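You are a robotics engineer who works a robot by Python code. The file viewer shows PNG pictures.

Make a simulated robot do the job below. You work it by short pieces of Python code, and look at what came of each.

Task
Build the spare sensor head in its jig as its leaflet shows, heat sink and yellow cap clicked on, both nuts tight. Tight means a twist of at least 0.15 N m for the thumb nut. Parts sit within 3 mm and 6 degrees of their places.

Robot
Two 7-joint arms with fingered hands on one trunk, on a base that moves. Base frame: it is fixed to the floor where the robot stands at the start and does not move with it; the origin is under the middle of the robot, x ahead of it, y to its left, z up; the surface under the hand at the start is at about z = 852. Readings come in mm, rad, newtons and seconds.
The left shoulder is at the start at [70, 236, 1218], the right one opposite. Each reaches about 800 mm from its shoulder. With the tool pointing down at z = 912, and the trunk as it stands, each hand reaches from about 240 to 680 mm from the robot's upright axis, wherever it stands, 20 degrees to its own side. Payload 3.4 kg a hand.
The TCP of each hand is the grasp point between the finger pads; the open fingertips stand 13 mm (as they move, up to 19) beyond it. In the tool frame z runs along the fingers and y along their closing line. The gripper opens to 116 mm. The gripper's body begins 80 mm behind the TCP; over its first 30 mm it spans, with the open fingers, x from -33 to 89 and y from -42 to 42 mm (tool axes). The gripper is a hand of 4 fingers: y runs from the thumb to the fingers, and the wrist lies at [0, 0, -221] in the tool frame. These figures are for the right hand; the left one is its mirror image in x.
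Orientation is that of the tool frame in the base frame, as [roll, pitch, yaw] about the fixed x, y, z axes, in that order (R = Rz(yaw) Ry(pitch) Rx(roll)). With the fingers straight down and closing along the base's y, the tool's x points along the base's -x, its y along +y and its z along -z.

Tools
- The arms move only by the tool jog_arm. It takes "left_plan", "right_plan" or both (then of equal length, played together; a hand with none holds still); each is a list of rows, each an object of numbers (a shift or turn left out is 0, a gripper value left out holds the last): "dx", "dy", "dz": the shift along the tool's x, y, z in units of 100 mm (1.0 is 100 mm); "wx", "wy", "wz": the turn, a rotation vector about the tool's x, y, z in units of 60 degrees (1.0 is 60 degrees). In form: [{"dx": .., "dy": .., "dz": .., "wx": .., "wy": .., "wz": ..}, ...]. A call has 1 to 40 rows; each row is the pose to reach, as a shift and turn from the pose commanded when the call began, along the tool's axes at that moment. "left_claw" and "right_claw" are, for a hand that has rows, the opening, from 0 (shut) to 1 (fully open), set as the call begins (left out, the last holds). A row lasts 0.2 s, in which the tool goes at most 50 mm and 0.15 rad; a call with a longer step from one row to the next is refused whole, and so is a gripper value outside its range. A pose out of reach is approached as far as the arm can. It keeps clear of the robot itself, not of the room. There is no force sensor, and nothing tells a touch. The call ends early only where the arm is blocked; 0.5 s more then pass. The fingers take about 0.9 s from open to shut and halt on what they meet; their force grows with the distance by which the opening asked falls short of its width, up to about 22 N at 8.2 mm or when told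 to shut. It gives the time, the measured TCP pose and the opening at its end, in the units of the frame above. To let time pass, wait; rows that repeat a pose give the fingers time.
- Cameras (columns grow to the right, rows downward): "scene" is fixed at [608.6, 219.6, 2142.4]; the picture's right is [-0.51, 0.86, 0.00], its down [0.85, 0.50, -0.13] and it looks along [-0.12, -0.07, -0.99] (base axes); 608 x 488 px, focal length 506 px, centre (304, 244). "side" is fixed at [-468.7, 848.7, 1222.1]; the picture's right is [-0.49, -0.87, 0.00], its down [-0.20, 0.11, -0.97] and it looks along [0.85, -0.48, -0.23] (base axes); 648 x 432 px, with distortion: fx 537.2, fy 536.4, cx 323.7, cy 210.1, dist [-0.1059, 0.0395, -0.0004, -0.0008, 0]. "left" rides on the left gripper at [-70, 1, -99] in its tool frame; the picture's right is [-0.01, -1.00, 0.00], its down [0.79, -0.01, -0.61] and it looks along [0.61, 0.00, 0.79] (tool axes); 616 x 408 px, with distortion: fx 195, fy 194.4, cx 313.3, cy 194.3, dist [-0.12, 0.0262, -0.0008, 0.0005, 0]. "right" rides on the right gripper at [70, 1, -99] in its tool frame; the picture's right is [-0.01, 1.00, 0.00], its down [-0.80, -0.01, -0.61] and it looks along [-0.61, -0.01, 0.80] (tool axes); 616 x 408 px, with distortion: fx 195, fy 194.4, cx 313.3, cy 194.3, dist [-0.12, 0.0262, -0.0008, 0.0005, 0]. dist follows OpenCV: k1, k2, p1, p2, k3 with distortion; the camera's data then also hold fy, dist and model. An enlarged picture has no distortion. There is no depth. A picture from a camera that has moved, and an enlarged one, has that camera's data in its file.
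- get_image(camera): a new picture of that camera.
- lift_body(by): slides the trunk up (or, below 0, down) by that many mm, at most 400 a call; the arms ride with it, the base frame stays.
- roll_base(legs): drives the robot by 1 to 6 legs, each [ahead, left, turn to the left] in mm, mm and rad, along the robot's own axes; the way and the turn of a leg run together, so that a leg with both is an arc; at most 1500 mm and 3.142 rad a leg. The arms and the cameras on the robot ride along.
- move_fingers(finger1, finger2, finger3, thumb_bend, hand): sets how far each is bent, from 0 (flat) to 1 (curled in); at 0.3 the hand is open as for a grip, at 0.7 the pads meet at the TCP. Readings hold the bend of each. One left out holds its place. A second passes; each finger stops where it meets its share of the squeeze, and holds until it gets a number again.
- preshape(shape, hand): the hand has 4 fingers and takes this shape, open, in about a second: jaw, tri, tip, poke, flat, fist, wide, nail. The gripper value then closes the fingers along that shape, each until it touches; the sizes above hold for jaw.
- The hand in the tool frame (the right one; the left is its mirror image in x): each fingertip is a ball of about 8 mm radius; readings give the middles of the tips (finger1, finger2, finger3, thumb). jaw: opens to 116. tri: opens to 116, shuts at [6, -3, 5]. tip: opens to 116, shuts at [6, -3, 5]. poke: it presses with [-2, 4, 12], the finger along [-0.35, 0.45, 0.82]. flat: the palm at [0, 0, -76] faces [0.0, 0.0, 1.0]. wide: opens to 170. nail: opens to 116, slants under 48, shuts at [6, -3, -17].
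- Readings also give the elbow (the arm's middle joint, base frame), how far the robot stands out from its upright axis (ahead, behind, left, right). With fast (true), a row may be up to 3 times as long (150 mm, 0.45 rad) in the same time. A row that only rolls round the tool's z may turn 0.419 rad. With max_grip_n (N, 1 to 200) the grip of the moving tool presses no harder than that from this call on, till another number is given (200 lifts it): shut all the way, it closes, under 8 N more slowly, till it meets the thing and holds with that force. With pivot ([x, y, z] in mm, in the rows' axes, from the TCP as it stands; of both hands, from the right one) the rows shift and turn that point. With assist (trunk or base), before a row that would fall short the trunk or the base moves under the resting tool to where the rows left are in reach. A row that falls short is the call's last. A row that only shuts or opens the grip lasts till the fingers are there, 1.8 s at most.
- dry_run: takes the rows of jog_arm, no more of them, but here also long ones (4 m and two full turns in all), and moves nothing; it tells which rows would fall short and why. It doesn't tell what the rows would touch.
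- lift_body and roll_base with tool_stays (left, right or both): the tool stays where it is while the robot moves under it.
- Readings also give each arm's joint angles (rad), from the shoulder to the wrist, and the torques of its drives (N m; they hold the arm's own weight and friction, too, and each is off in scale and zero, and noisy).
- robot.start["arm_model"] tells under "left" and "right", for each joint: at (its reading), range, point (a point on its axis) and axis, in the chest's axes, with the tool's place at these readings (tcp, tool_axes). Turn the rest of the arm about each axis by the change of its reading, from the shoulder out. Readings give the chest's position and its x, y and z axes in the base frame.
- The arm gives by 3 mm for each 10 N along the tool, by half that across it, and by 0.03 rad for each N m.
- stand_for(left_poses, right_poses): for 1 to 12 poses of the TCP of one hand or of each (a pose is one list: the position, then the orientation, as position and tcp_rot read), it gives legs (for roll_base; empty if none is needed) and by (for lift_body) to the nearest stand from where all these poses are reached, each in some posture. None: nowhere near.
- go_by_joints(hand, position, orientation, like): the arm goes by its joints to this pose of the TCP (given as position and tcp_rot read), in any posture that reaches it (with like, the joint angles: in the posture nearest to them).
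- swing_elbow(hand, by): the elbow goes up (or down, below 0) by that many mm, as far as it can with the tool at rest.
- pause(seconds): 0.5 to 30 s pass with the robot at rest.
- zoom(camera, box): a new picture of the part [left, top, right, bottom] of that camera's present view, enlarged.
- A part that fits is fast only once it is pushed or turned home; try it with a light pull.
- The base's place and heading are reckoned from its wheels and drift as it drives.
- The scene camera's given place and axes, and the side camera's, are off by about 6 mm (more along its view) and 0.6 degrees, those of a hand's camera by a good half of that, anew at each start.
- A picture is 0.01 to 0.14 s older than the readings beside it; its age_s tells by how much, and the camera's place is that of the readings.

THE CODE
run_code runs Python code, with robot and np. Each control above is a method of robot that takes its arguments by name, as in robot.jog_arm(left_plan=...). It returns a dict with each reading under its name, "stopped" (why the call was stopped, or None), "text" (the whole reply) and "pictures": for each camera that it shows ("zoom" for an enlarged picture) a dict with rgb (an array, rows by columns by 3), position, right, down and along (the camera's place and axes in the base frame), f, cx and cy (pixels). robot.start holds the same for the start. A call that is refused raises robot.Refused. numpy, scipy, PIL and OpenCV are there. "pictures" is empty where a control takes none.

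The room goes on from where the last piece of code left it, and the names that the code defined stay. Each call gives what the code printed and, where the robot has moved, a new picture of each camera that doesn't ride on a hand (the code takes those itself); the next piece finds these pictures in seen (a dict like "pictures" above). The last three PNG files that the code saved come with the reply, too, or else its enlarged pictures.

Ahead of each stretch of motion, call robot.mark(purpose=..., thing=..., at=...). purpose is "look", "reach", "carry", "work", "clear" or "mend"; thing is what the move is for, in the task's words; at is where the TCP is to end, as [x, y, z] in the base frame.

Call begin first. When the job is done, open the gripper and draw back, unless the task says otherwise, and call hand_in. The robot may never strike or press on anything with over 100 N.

Request:
begin()

```text
The code runs in /workdir/runs/start0.
time_s: 0.0
left_position: [307.7, 402.1, 1105.6]
left_tcp_rot: [-3.141, 0.0, -3.139]
left_grip_width: 115.8
left_shape: jaw
left_bend: [0.3, 0.3, 0.3, 0.3]
left_fingertips: [[-18.7, 66.4, 5.9], [18.8, 66.6, 5.0], [19.0, -66.4, 5.5], [-18.3, -65.7, 4.8]]
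left_joint angles: [0.784, 2.005, -0.55, 2.231, -1.161, 1.597, -1.178]
left_joint torques: [2.73, 6.49, 4.63, -2.21, -0.01, 0.0, -0.04]
left_elbow: [19.1, 489.8, 1307.7]
right_position: [285.2, 8.0, 1193.7]
right_tcp_rot: [-3.141, 0.001, 3.141]
right_grip_width: 116.1
right_shape: jaw
right_bend: [0.3, 0.3, 0.3, 0.3]
right_fingertips: [[19.3, 66.0, 5.3], [-19.3, 65.9, 5.0], [-19.5, -66.0, 5.5], [19.2, -65.8, 4.9]]
right_joint angles: [1.751, 0.185, -1.065, 1.922, -1.19, 1.998, -2.845]
right_joint torques: [9.7, 1.17, 4.97, -1.2, -0.08, 0.0, -0.08]
right_elbow: [338.4, -263.9, 1281.2]
trunk travel left (down, up): [-725.0, 215.0]
robot x, y, heading: [0.4, 1.4, -0.003]
stands out: [404.0, 263.0, 564.0, 326.0]
chest position: [2.2, 2.4, 1217.6]
chest axes: [[1.0, 0.0, -0.0017], [0.0, 1.0, -0.0015], [0.0017, 0.0015, 1.0]]
at 0 s; pictures: scene, side
```

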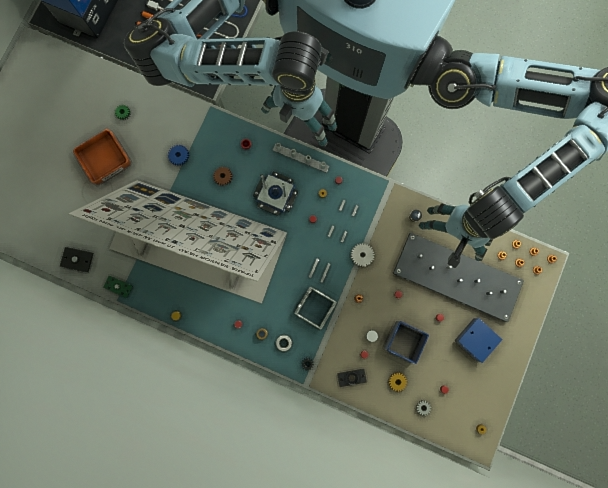

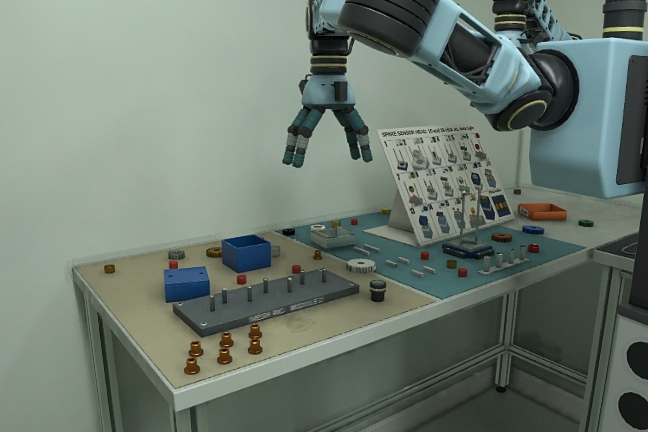

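```python
from PIL import Image
import cv2
def sv(p,name):
    Image.fromarray(p['rgb'] if isinstance(p,dict) else p).save(name)
r=robot.zoom(camera='side',box=[370,115,530,255]); p=r['pictures']['zoom']; print(p['rgb'].shape,{k:v for k,v in p.items() if k!='rgb'}); sv(p,'a.png')
r=robot.zoom(camera='scene',box=[60,165,300,300]); p=r['pictures']['zoom']; print(p['rgb'].shape); sv(p,'b.png')
r=robot.get_image(camera='right'); p=r['pictures']['right']; sv(p,'c.png')
print(r['text'])
print(robot.start.keys())
print(robot.start['arm_model'])
```

```text
(436, 648, 3) {'position': array([-468.7,  848.7, 1222.1]), 'right': array([-0.4906, -0.8714,  0.    ]), 'down': array([-0.1991,  0.1121, -0.9735]), 'along': array([ 0.8483, -0.4776, -0.2285]), 'f': 1642.0, 'cx': -68.3, 'cy': 296.3, 'age_s': 0.027}
(488, 608, 3)
taken
dict_keys(['stopped', 'text', 'time_s', 'left_position', 'left_tcp_rot', 'left_grip_width', 'left_shape', 'left_bend', 'left_fingertips', 'left_joint angles', 'left_joint torques', 'left_elbow', 'right_position', 'right_tcp_rot', 'right_grip_width', 'right_shape', 'right_bend', 'right_fingertips', 'right_joint angles', 'right_joint torques', 'right_elbow', 'trunk travel left (down, up)', 'robot x, y, heading', 'stands out', 'chest position', 'chest axes', 'pictures', 'arm_model'])
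{'left': {'at': [0.78435, 2.00556, -0.55065, 2.23036, -1.16134, 1.59698, -1.1781], 'range': [[-1.15192, 2.96706], [-0.40143, 2.56563], [-2.56563, 2.56563], [0.03491, 2.51327], [-2.86234, 2.86234], [-2.00713, 2.00713], [-3.00197, 3.00197]], 'point': [[67.9, 167.4, 0.5], [67.9, 234.3, 0.6], [43.4, 308.7, 25.1], [13.3, 488.5, 90.0], [112.7, 475.9, 104.3], [303.4, 397.1, 110.2], [303.6, 397.2, 55.2]], 'axis': [[0.0, -1.0, -0.0015], [0.7067, -0.001, 0.7075], [0.298, -0.9065, -0.299], [0.1772, 0.3603, -0.9159], [-0.9239, 0.3816, -0.0286], [0.3817, 0.9243, 0.0027], [-0.0033, -0.0015, 1.0]], 'slides': [False, False, False, False, False, False, False], 'tcp': [304.1, 397.5, -111.3], 'tool_axes': [[-1.0, -0.001, -0.0033], [-0.001, 1.0, 0.0015], [0.0033, 0.0015, -1.0]]}, 'right': {'at': [1.75039, 0.18483, -1.06465, 1.92161, -1.19066, 1.99858, -2.84558], 'range': [[-1.15192, 2.96706], [-0.40143, 2.56563], [-2.56563, 2.56563], [0.03491, 2.51327], [-2.86234, 2.86234], [-2.00713, 2.00713], [-3.00197, 3.00197]], 'point': [[67.9, -171.0, 0.0], [67.9, -237.9, -0.1], [147.2, -253.0, 14.4], [334.4, -263.6, 62.8], [335.3, -175.6, 112.9], [280.4, 4.0, 198.6], [280.5, 4.0, 143.6]], 'axis': [[0.0, -1.0, -0.0015], [0.1803, 0.0014, -0.9836], [0.9669, -0.184, 0.1769], [-0.2453, -0.4778, 0.8435], [-0.2659, 0.8699, 0.4154], [-0.9567, -0.2909, -0.0032], [0.0028, 0.0016, -1.0]], 'slides': [False, False, False, False, False, False, False], 'tcp': [281.0, 4.3, -22.8], 'tool_axes': [[-1.0, 0.0008, -0.0028], [0.0008, 1.0, 0.0016], [0.0028, 0.0016, -1.0]]}}
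at 0 s; pictures: a.png, b.png, c.png
```

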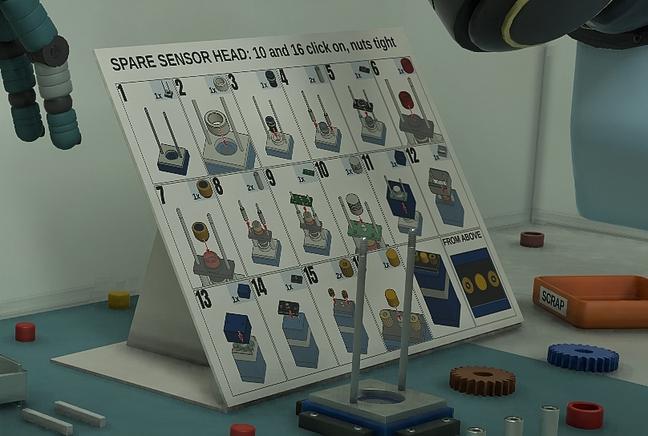

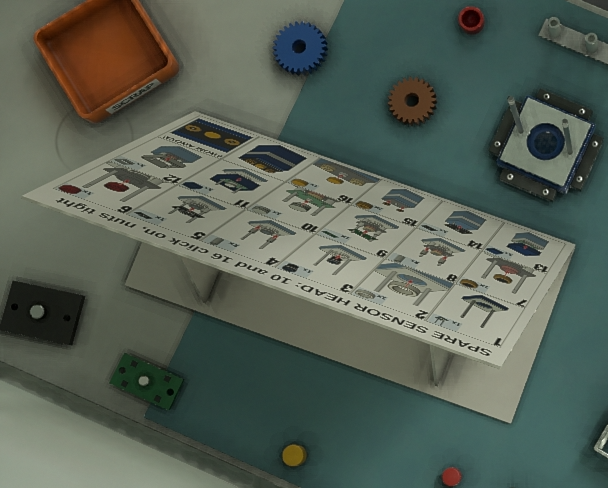

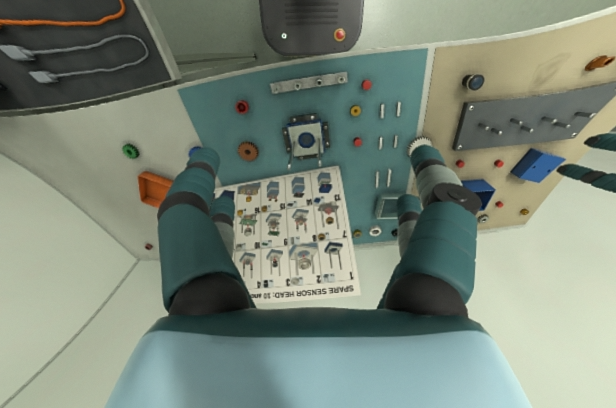

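```python
def zm(cam,box,name=None,up=1):
    r=robot.zoom(camera=cam,box=box); p=r['pictures']['zoom']
    if name:
        im=p['rgb']
        if up!=1: im=cv2.resize(im,None,fx=up,fy=up,interpolation=cv2.INTER_CUBIC)
        sv(im,name)
    return p
zm('side',[385,128,490,180],'a.png',2)
zm('side',[395,160,505,215],'b.png',2)
zm('side',[405,190,515,250],'c.png',2)
```

```text
at 0 s; pictures: a.png, b.png, c.png
```

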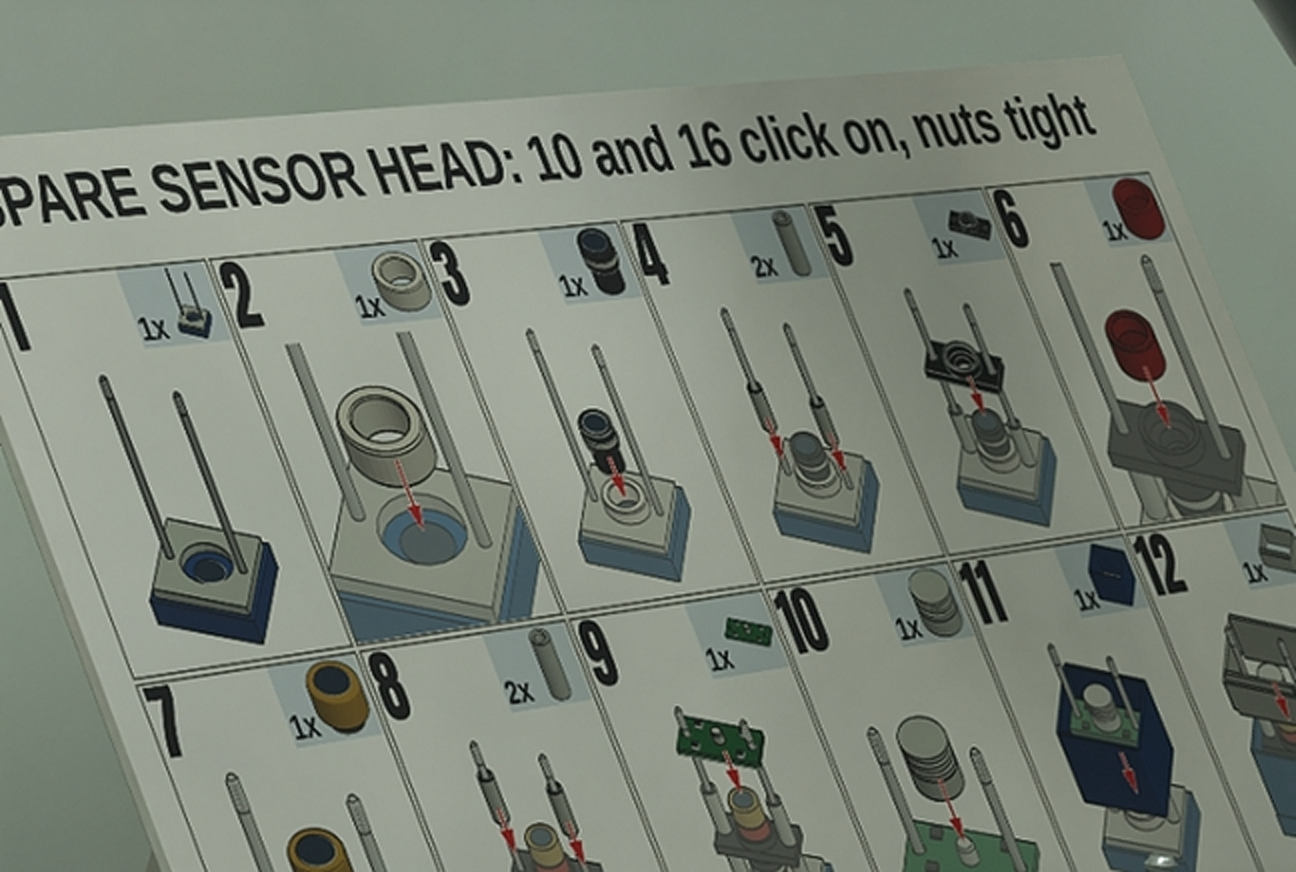

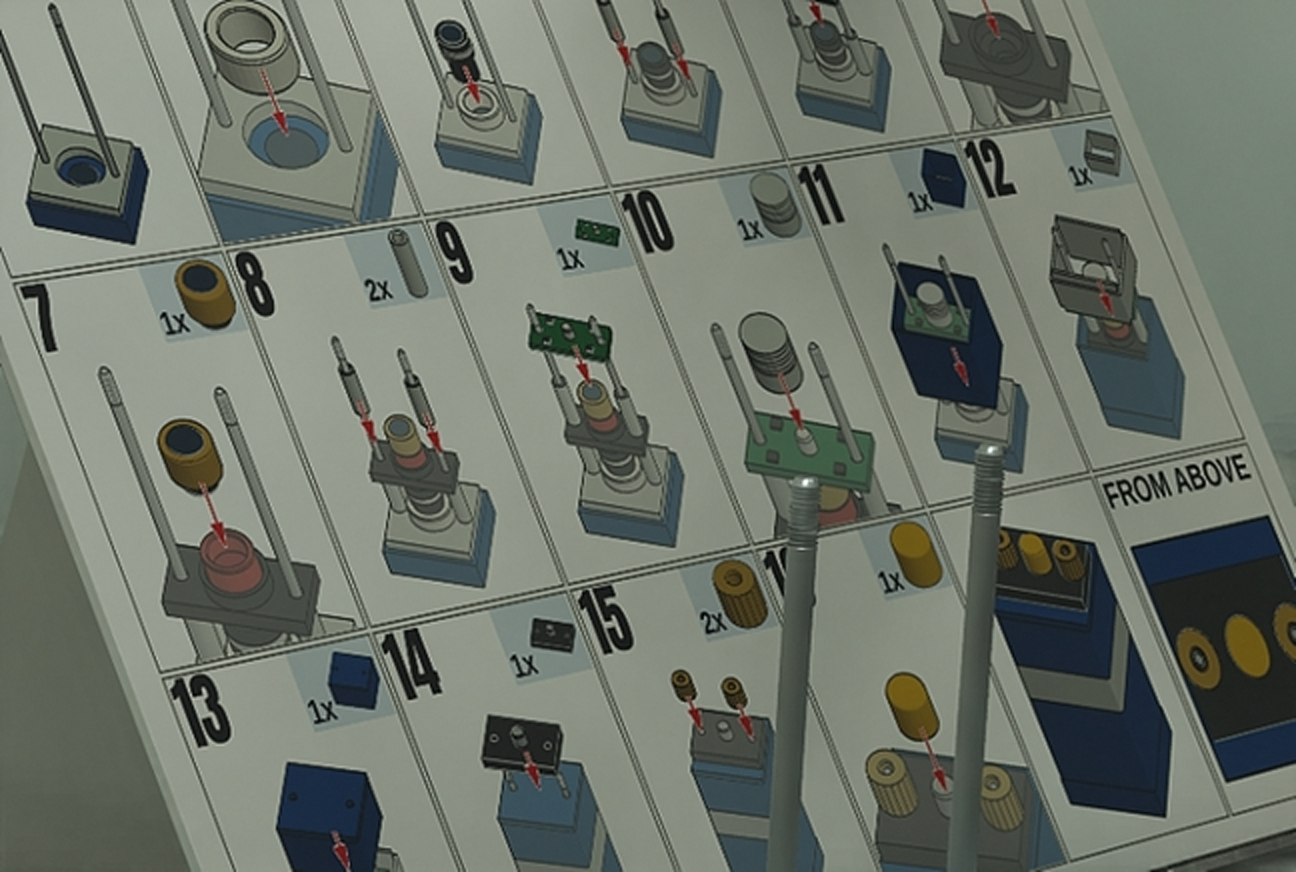

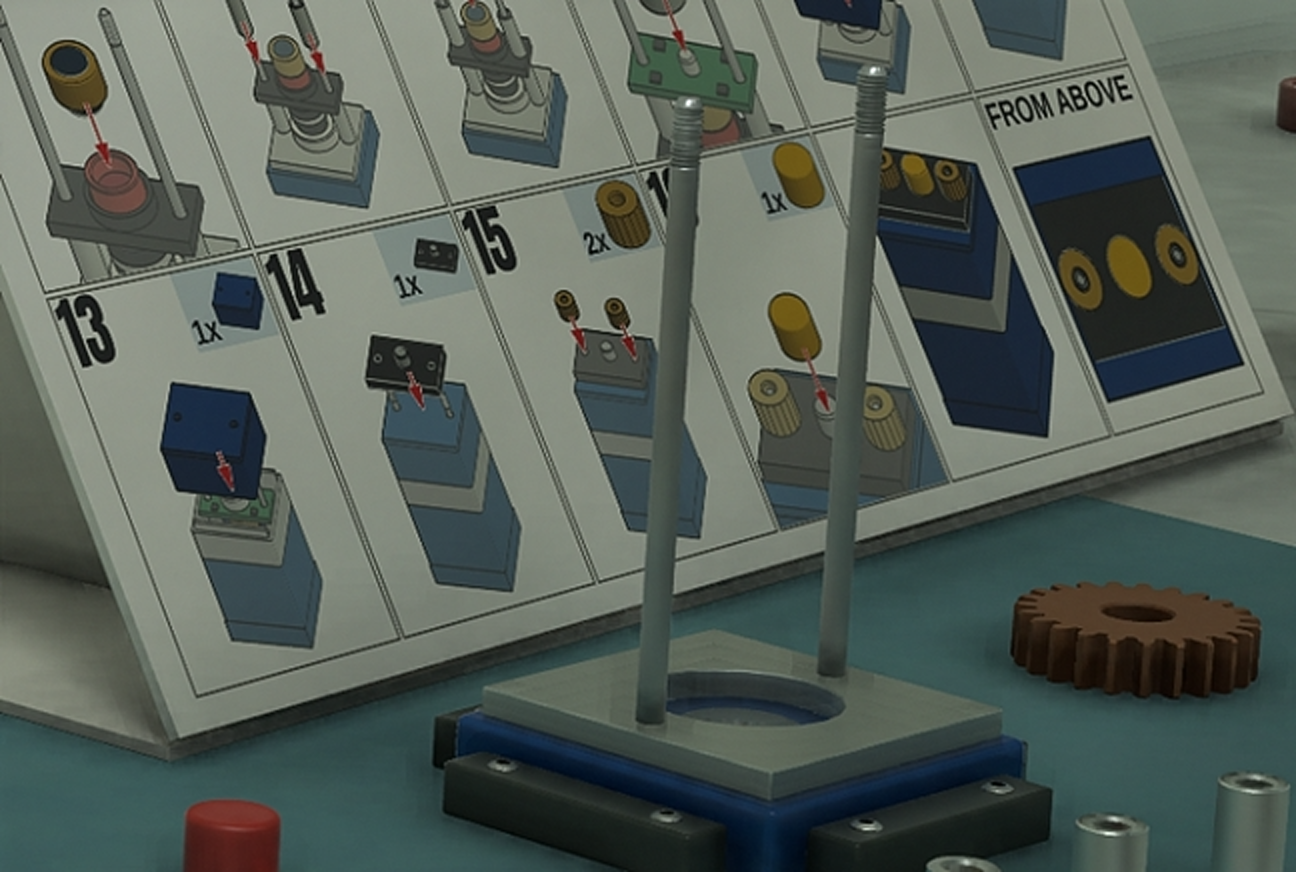

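```python
zm('scene',[230,125,380,245],'a.png',2)
zm('scene',[220,235,400,385],'b.png',2)
zm('scene',[330,280,510,440],'c.png',2)
```

```text
at 0 s; pictures: a.png, b.png, c.png
```

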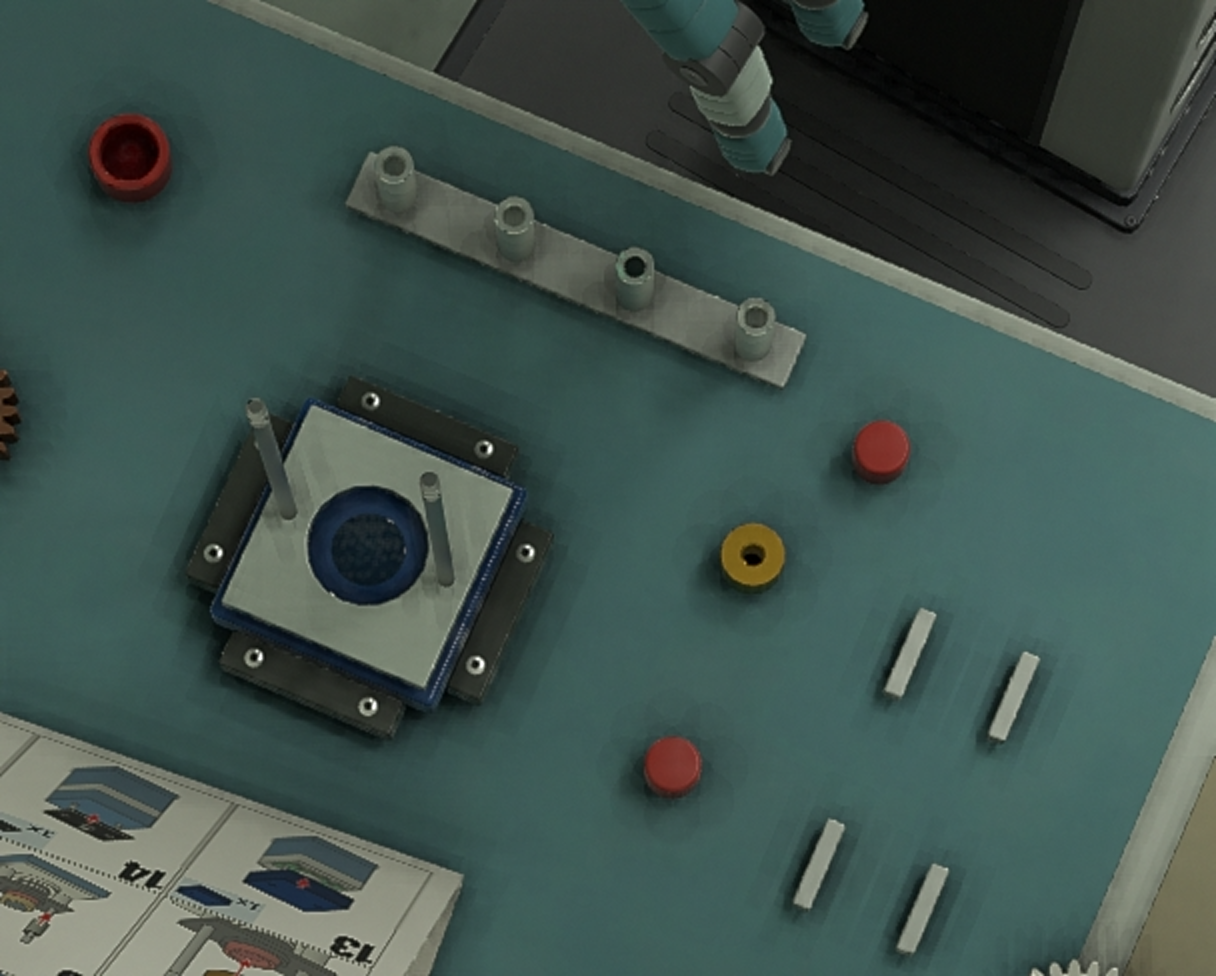

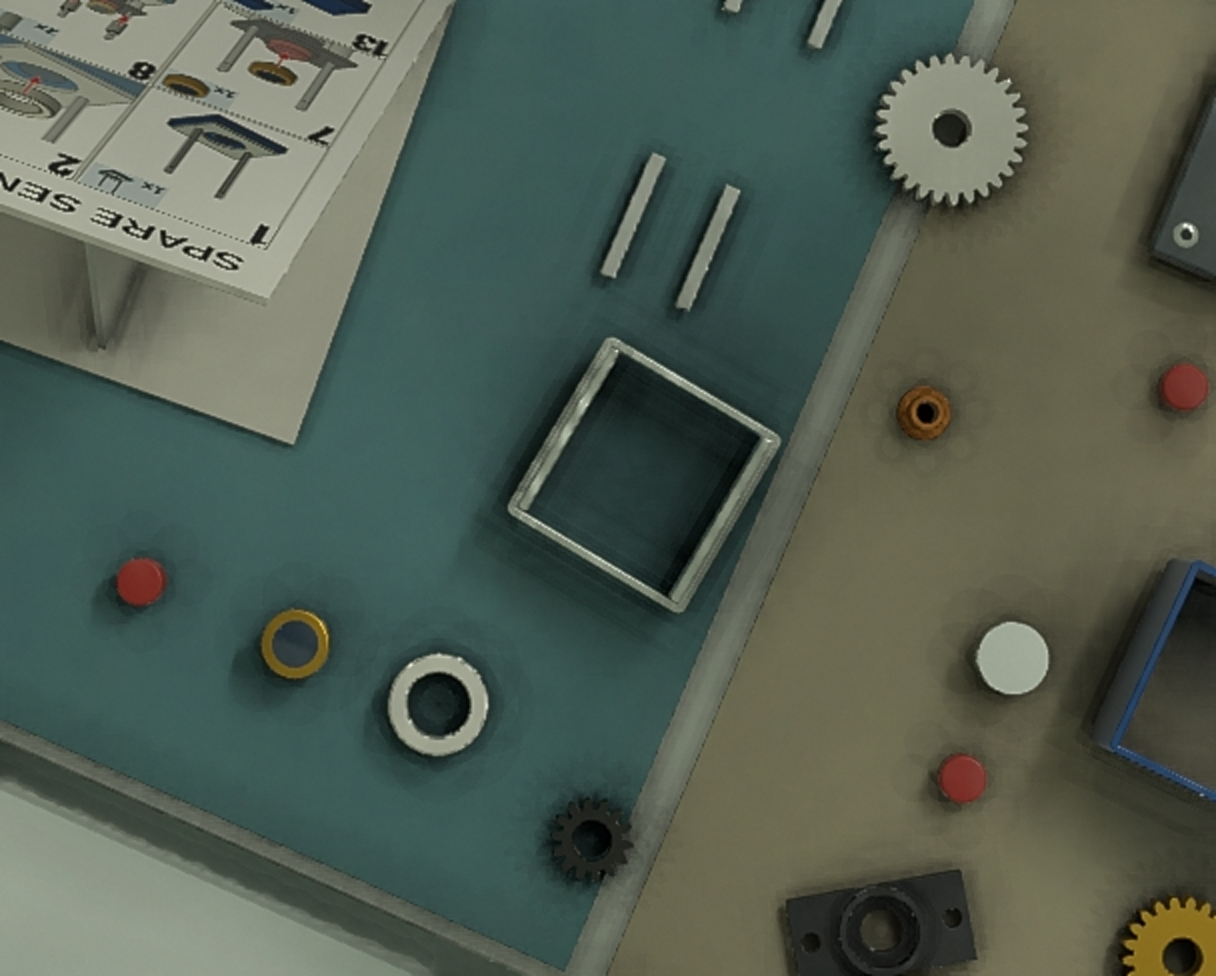

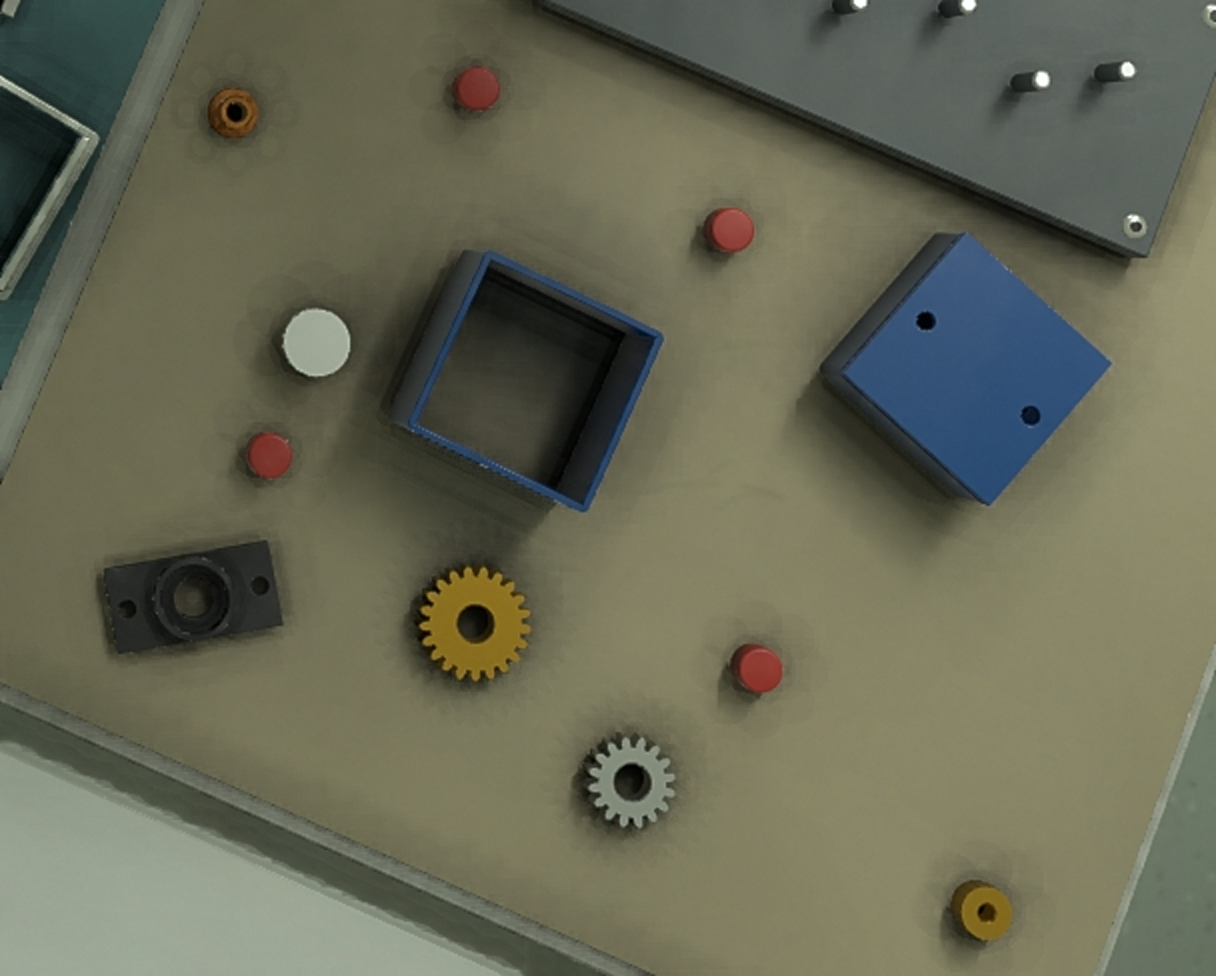

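```python
zm('scene',[390,190,570,335],'a.png',2)
zm('scene',[50,210,210,335],'b.png',2)
zm('side',[430,180,560,290],'c.png',2)
```

```text
at 0 s; pictures: a.png, b.png, c.png
```

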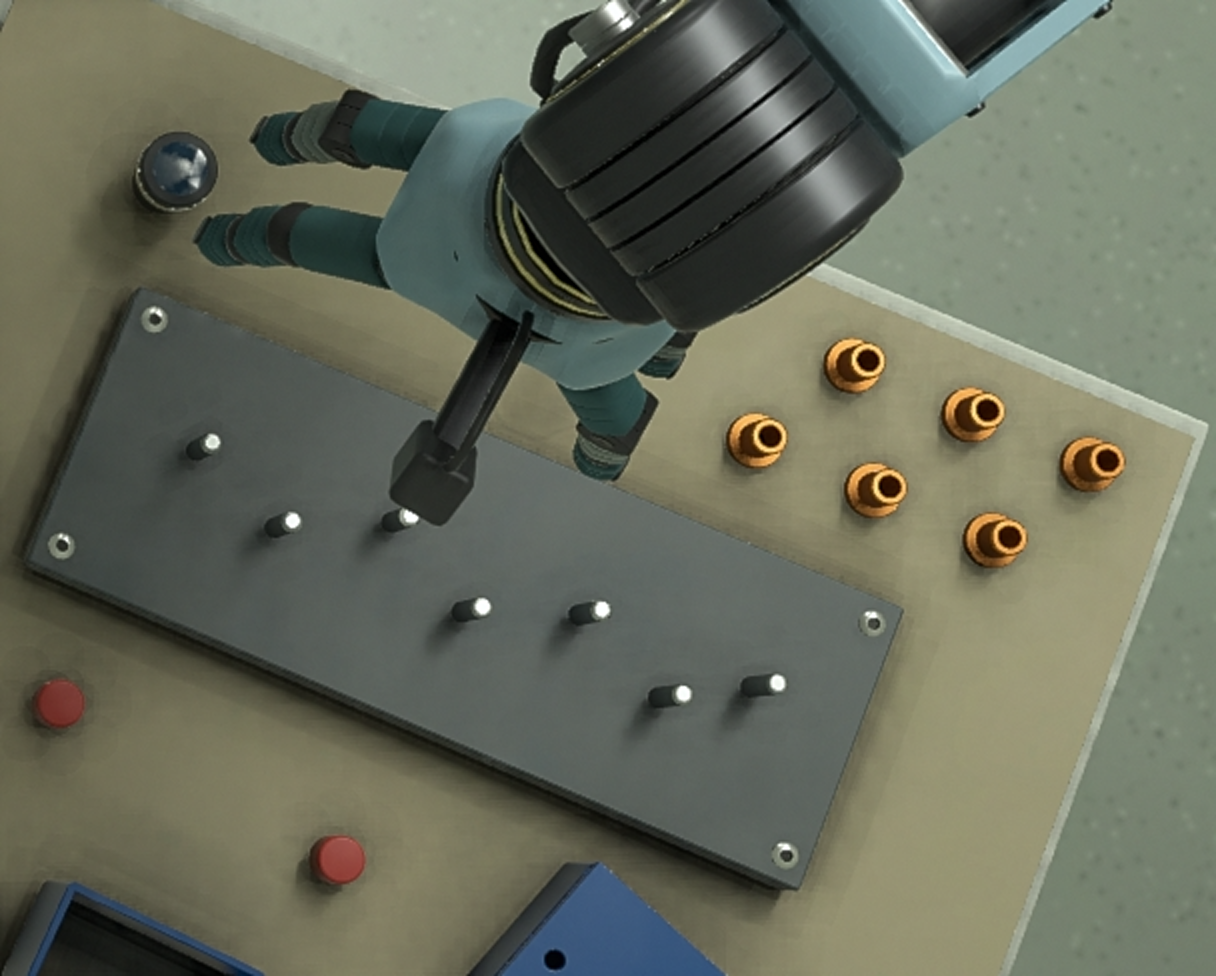

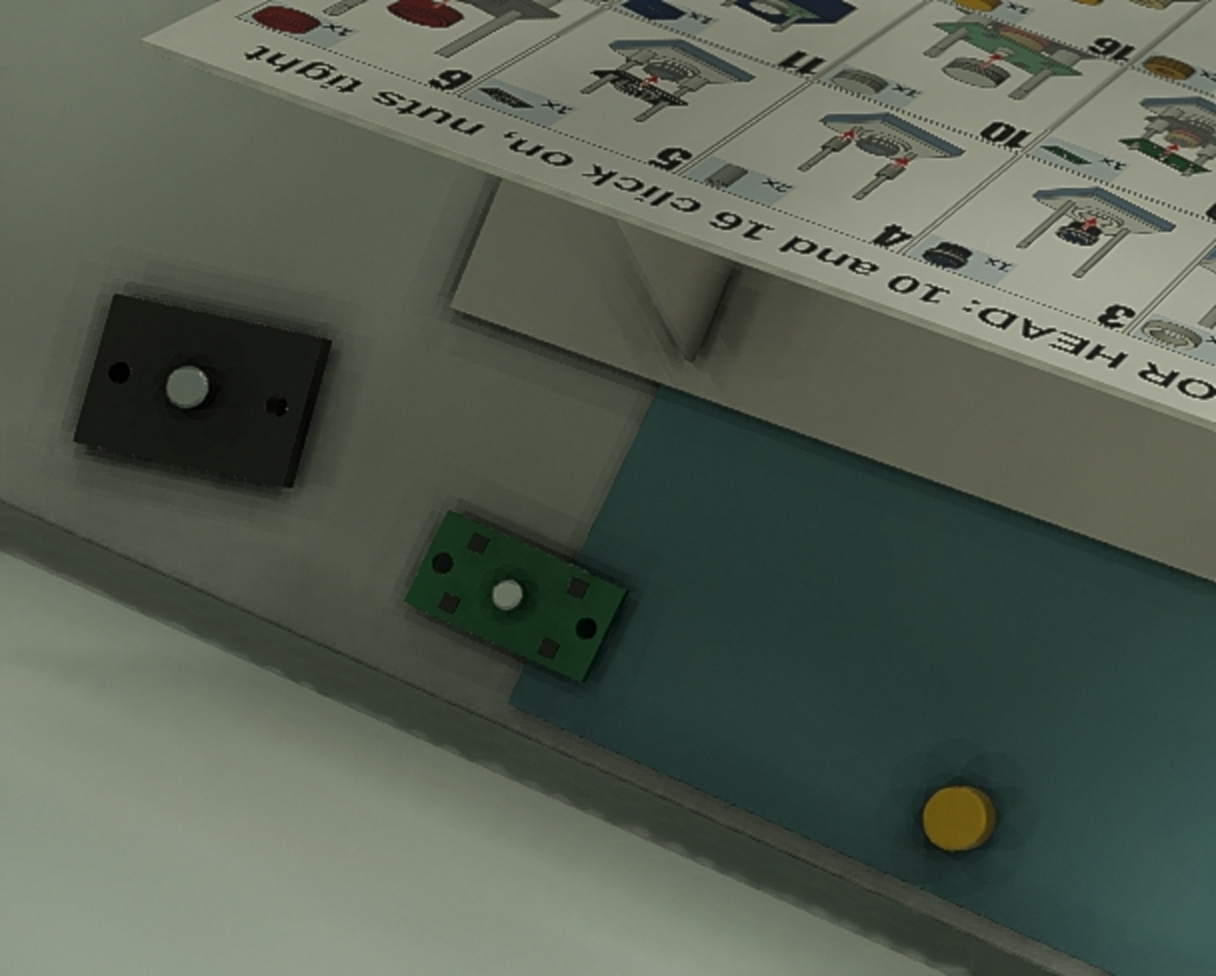

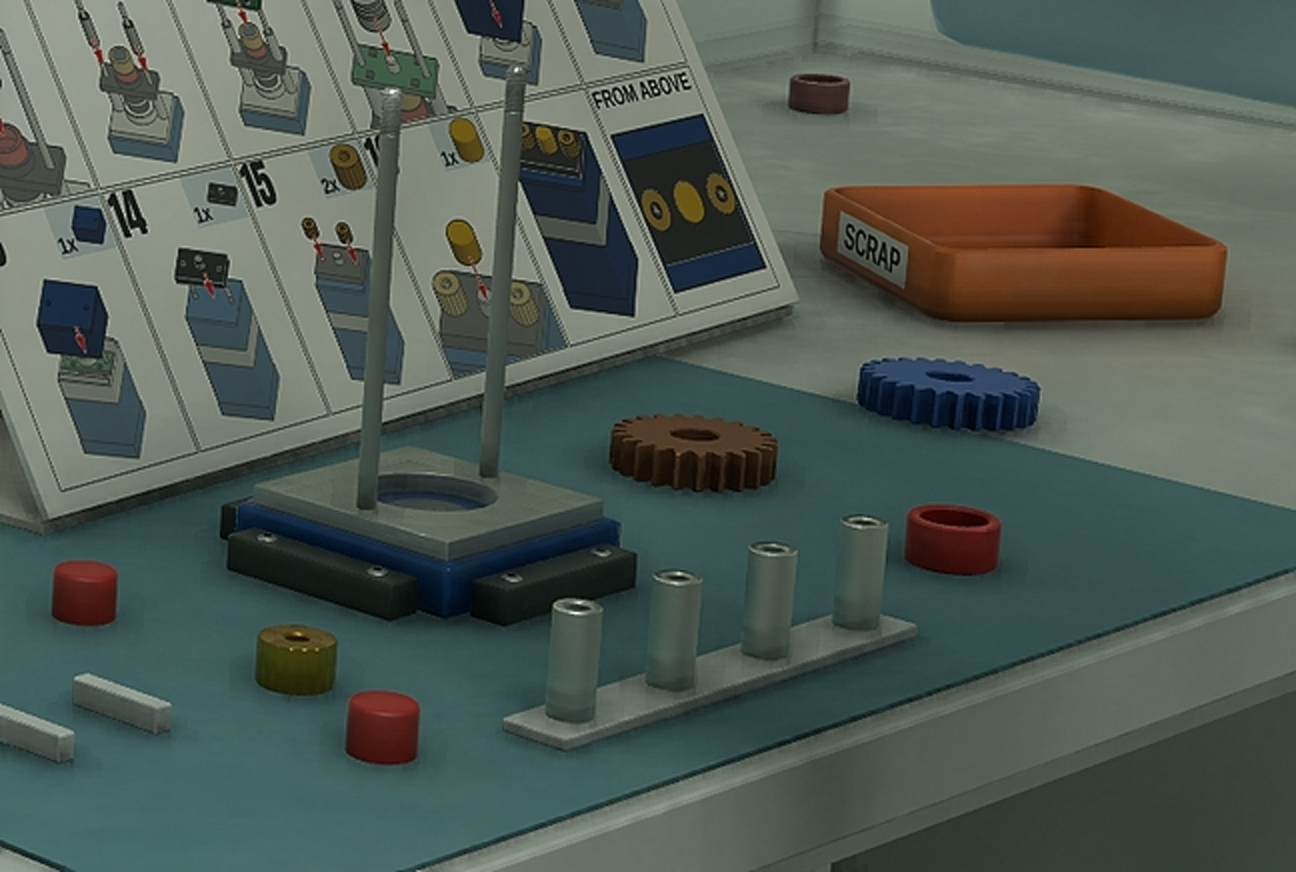

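```python
zm('side',[270,200,400,290],'a.png',2)
zm('side',[150,220,290,310],'b.png',2)
zm('side',[340,235,470,320],'c.png',2)
```

```text
at 0 s; pictures: a.png, b.png, c.png
```

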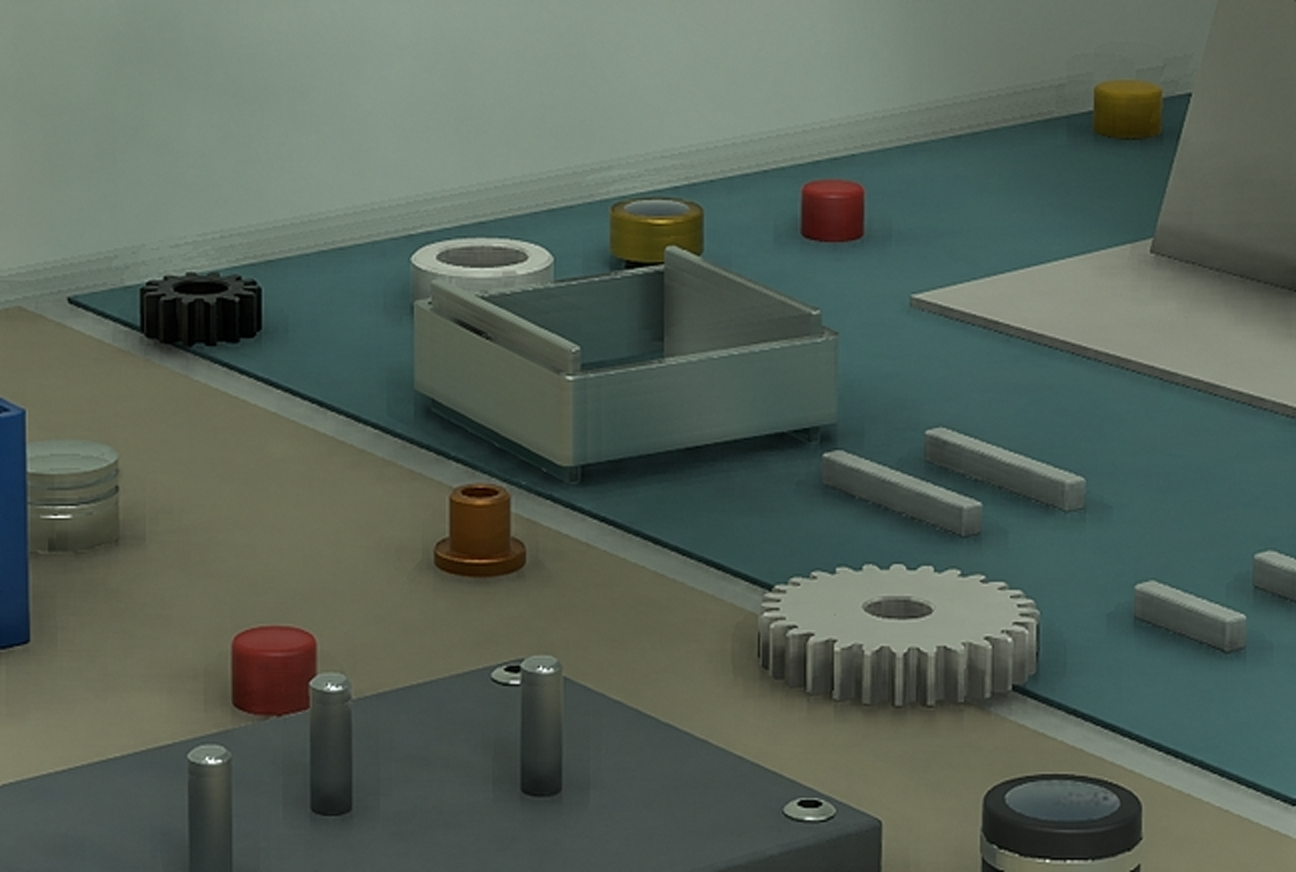

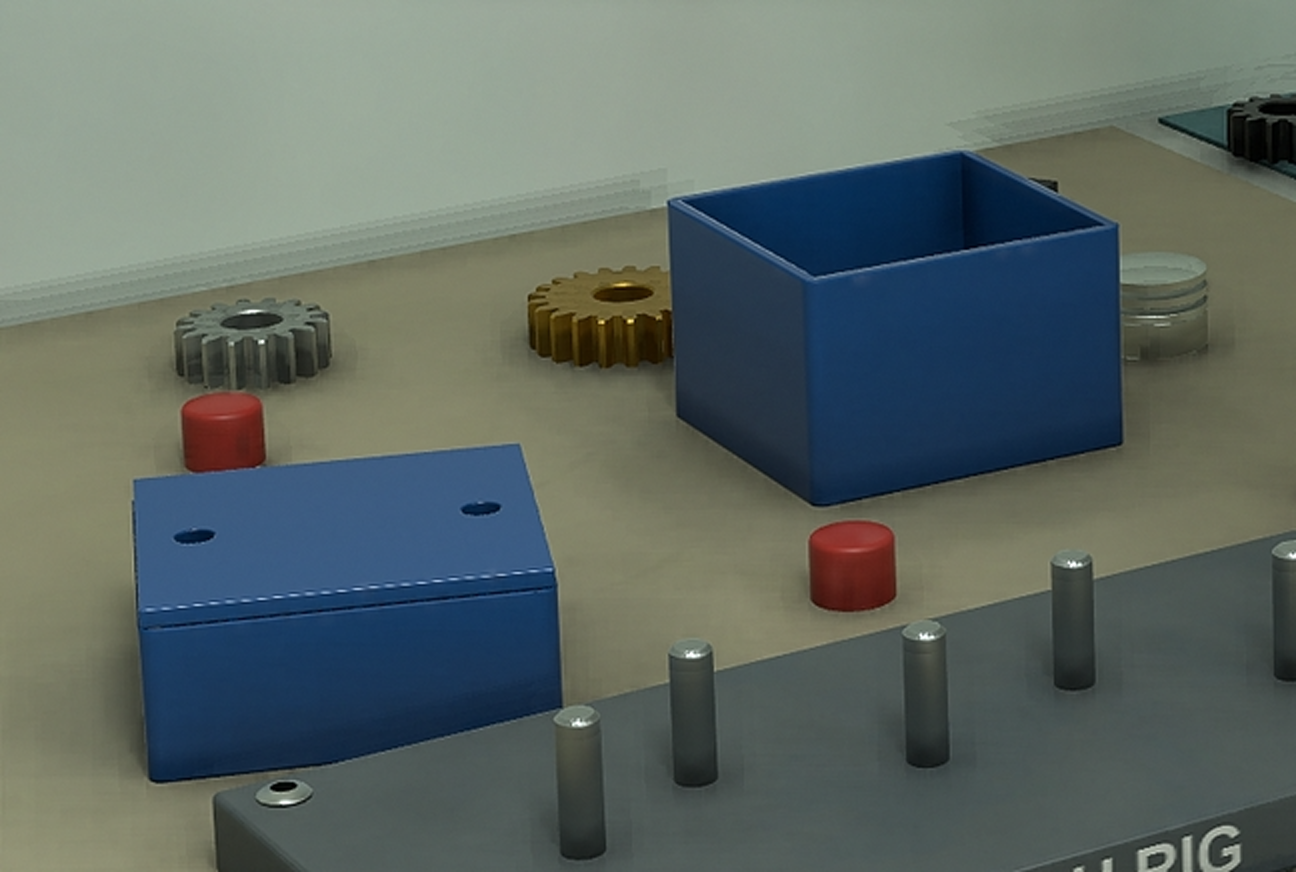

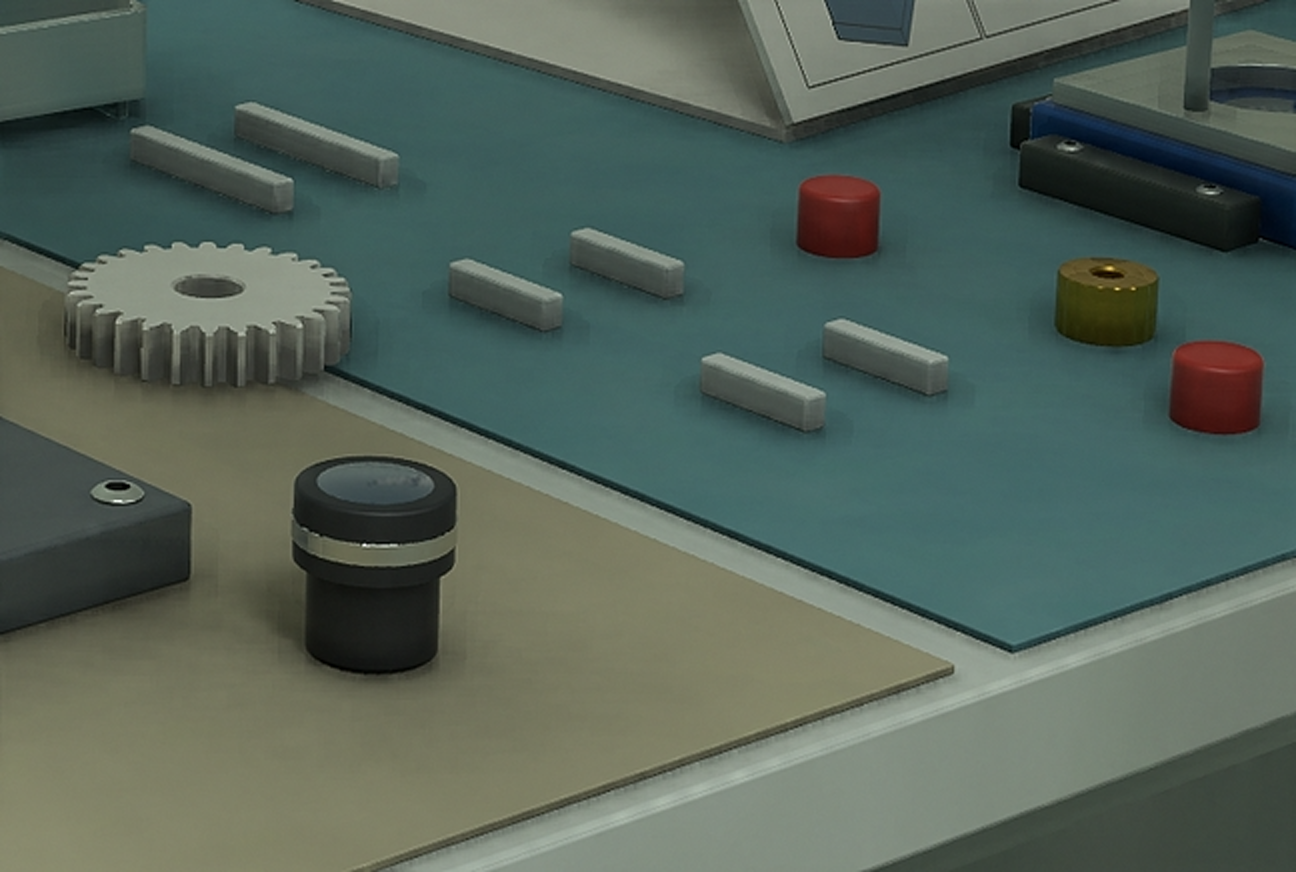

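```python
zm('side',[500,180,536,204],'a.png',1)
zm('side',[515,235,551,259],'b.png',1)
zm('side',[462,130,498,175],'c.png',2)
```

```text
at 0 s; pictures: a.png, b.png, c.png
```

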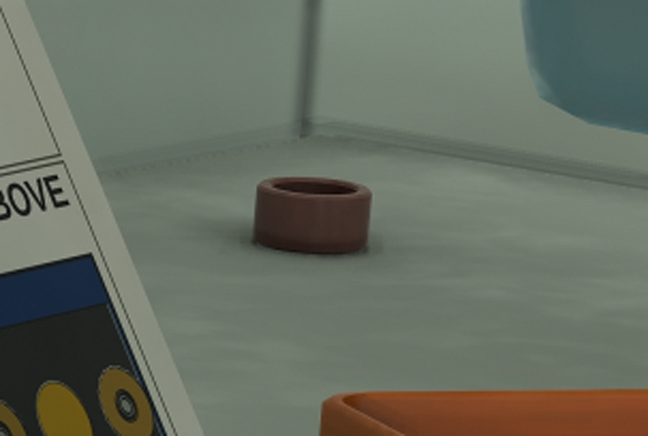

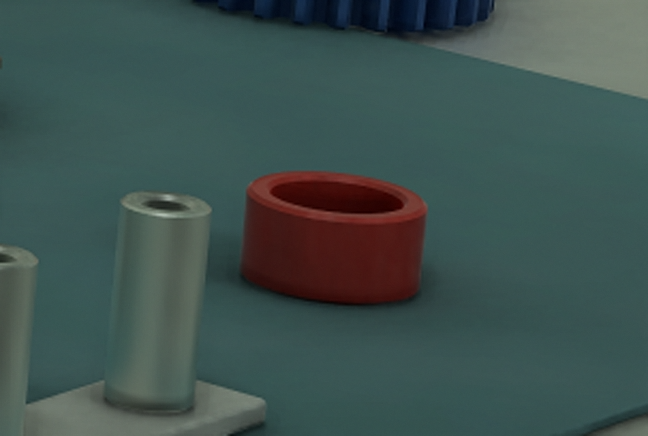

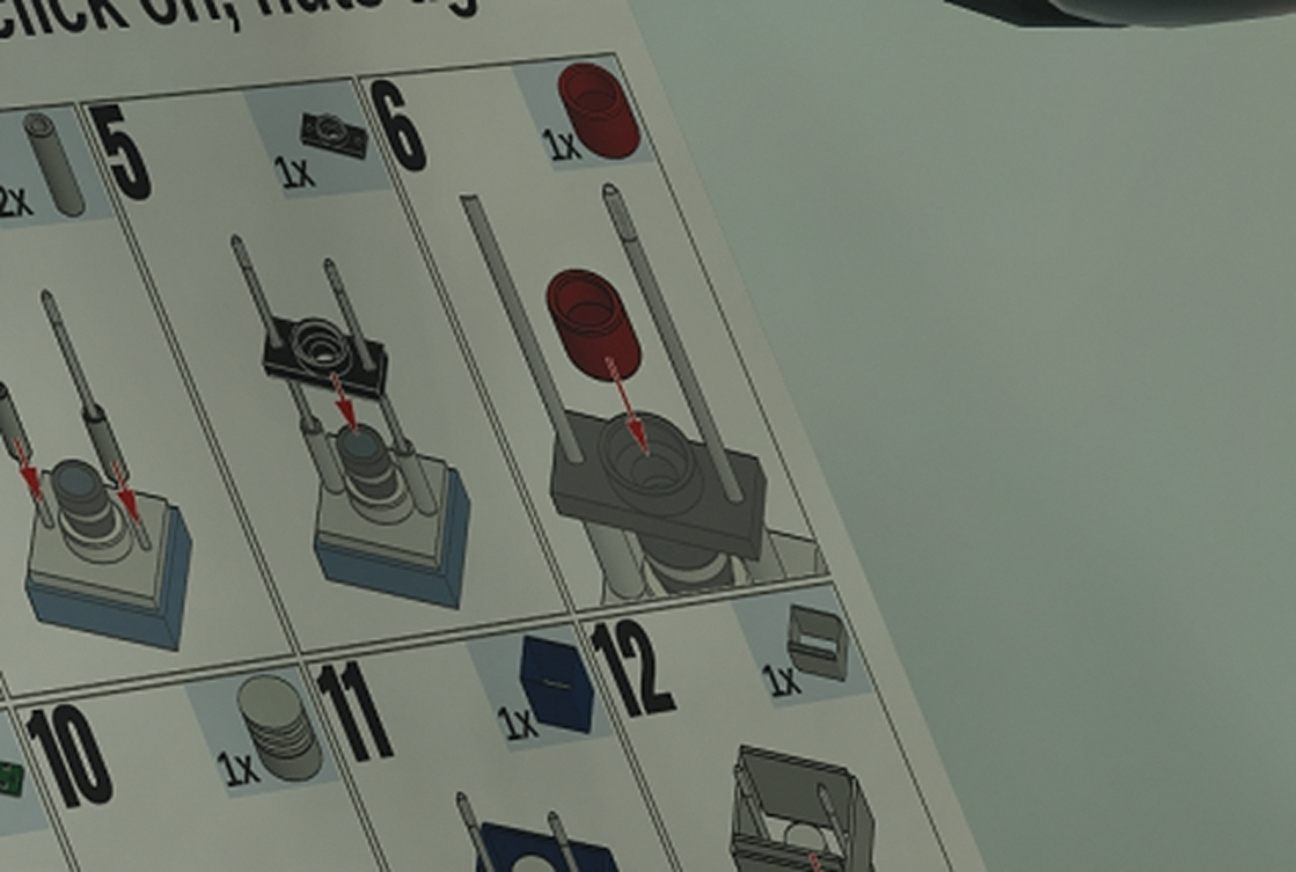

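```python
def zmr(cam,box,name,up=2):
    p=zm(cam,box); im=np.ascontiguousarray(p['rgb'][::-1,::-1]); sv(cv2.resize(im,None,fx=up,fy=up,interpolation=cv2.INTER_CUBIC),name); return p
zmr('right',[280,230,365,290],'a.png')
zmr('right',[230,230,300,295],'b.png')
zmr('right',[230,168,350,240],'c.png')
```

```text
at 0 s; pictures: a.png, b.png, c.png
```

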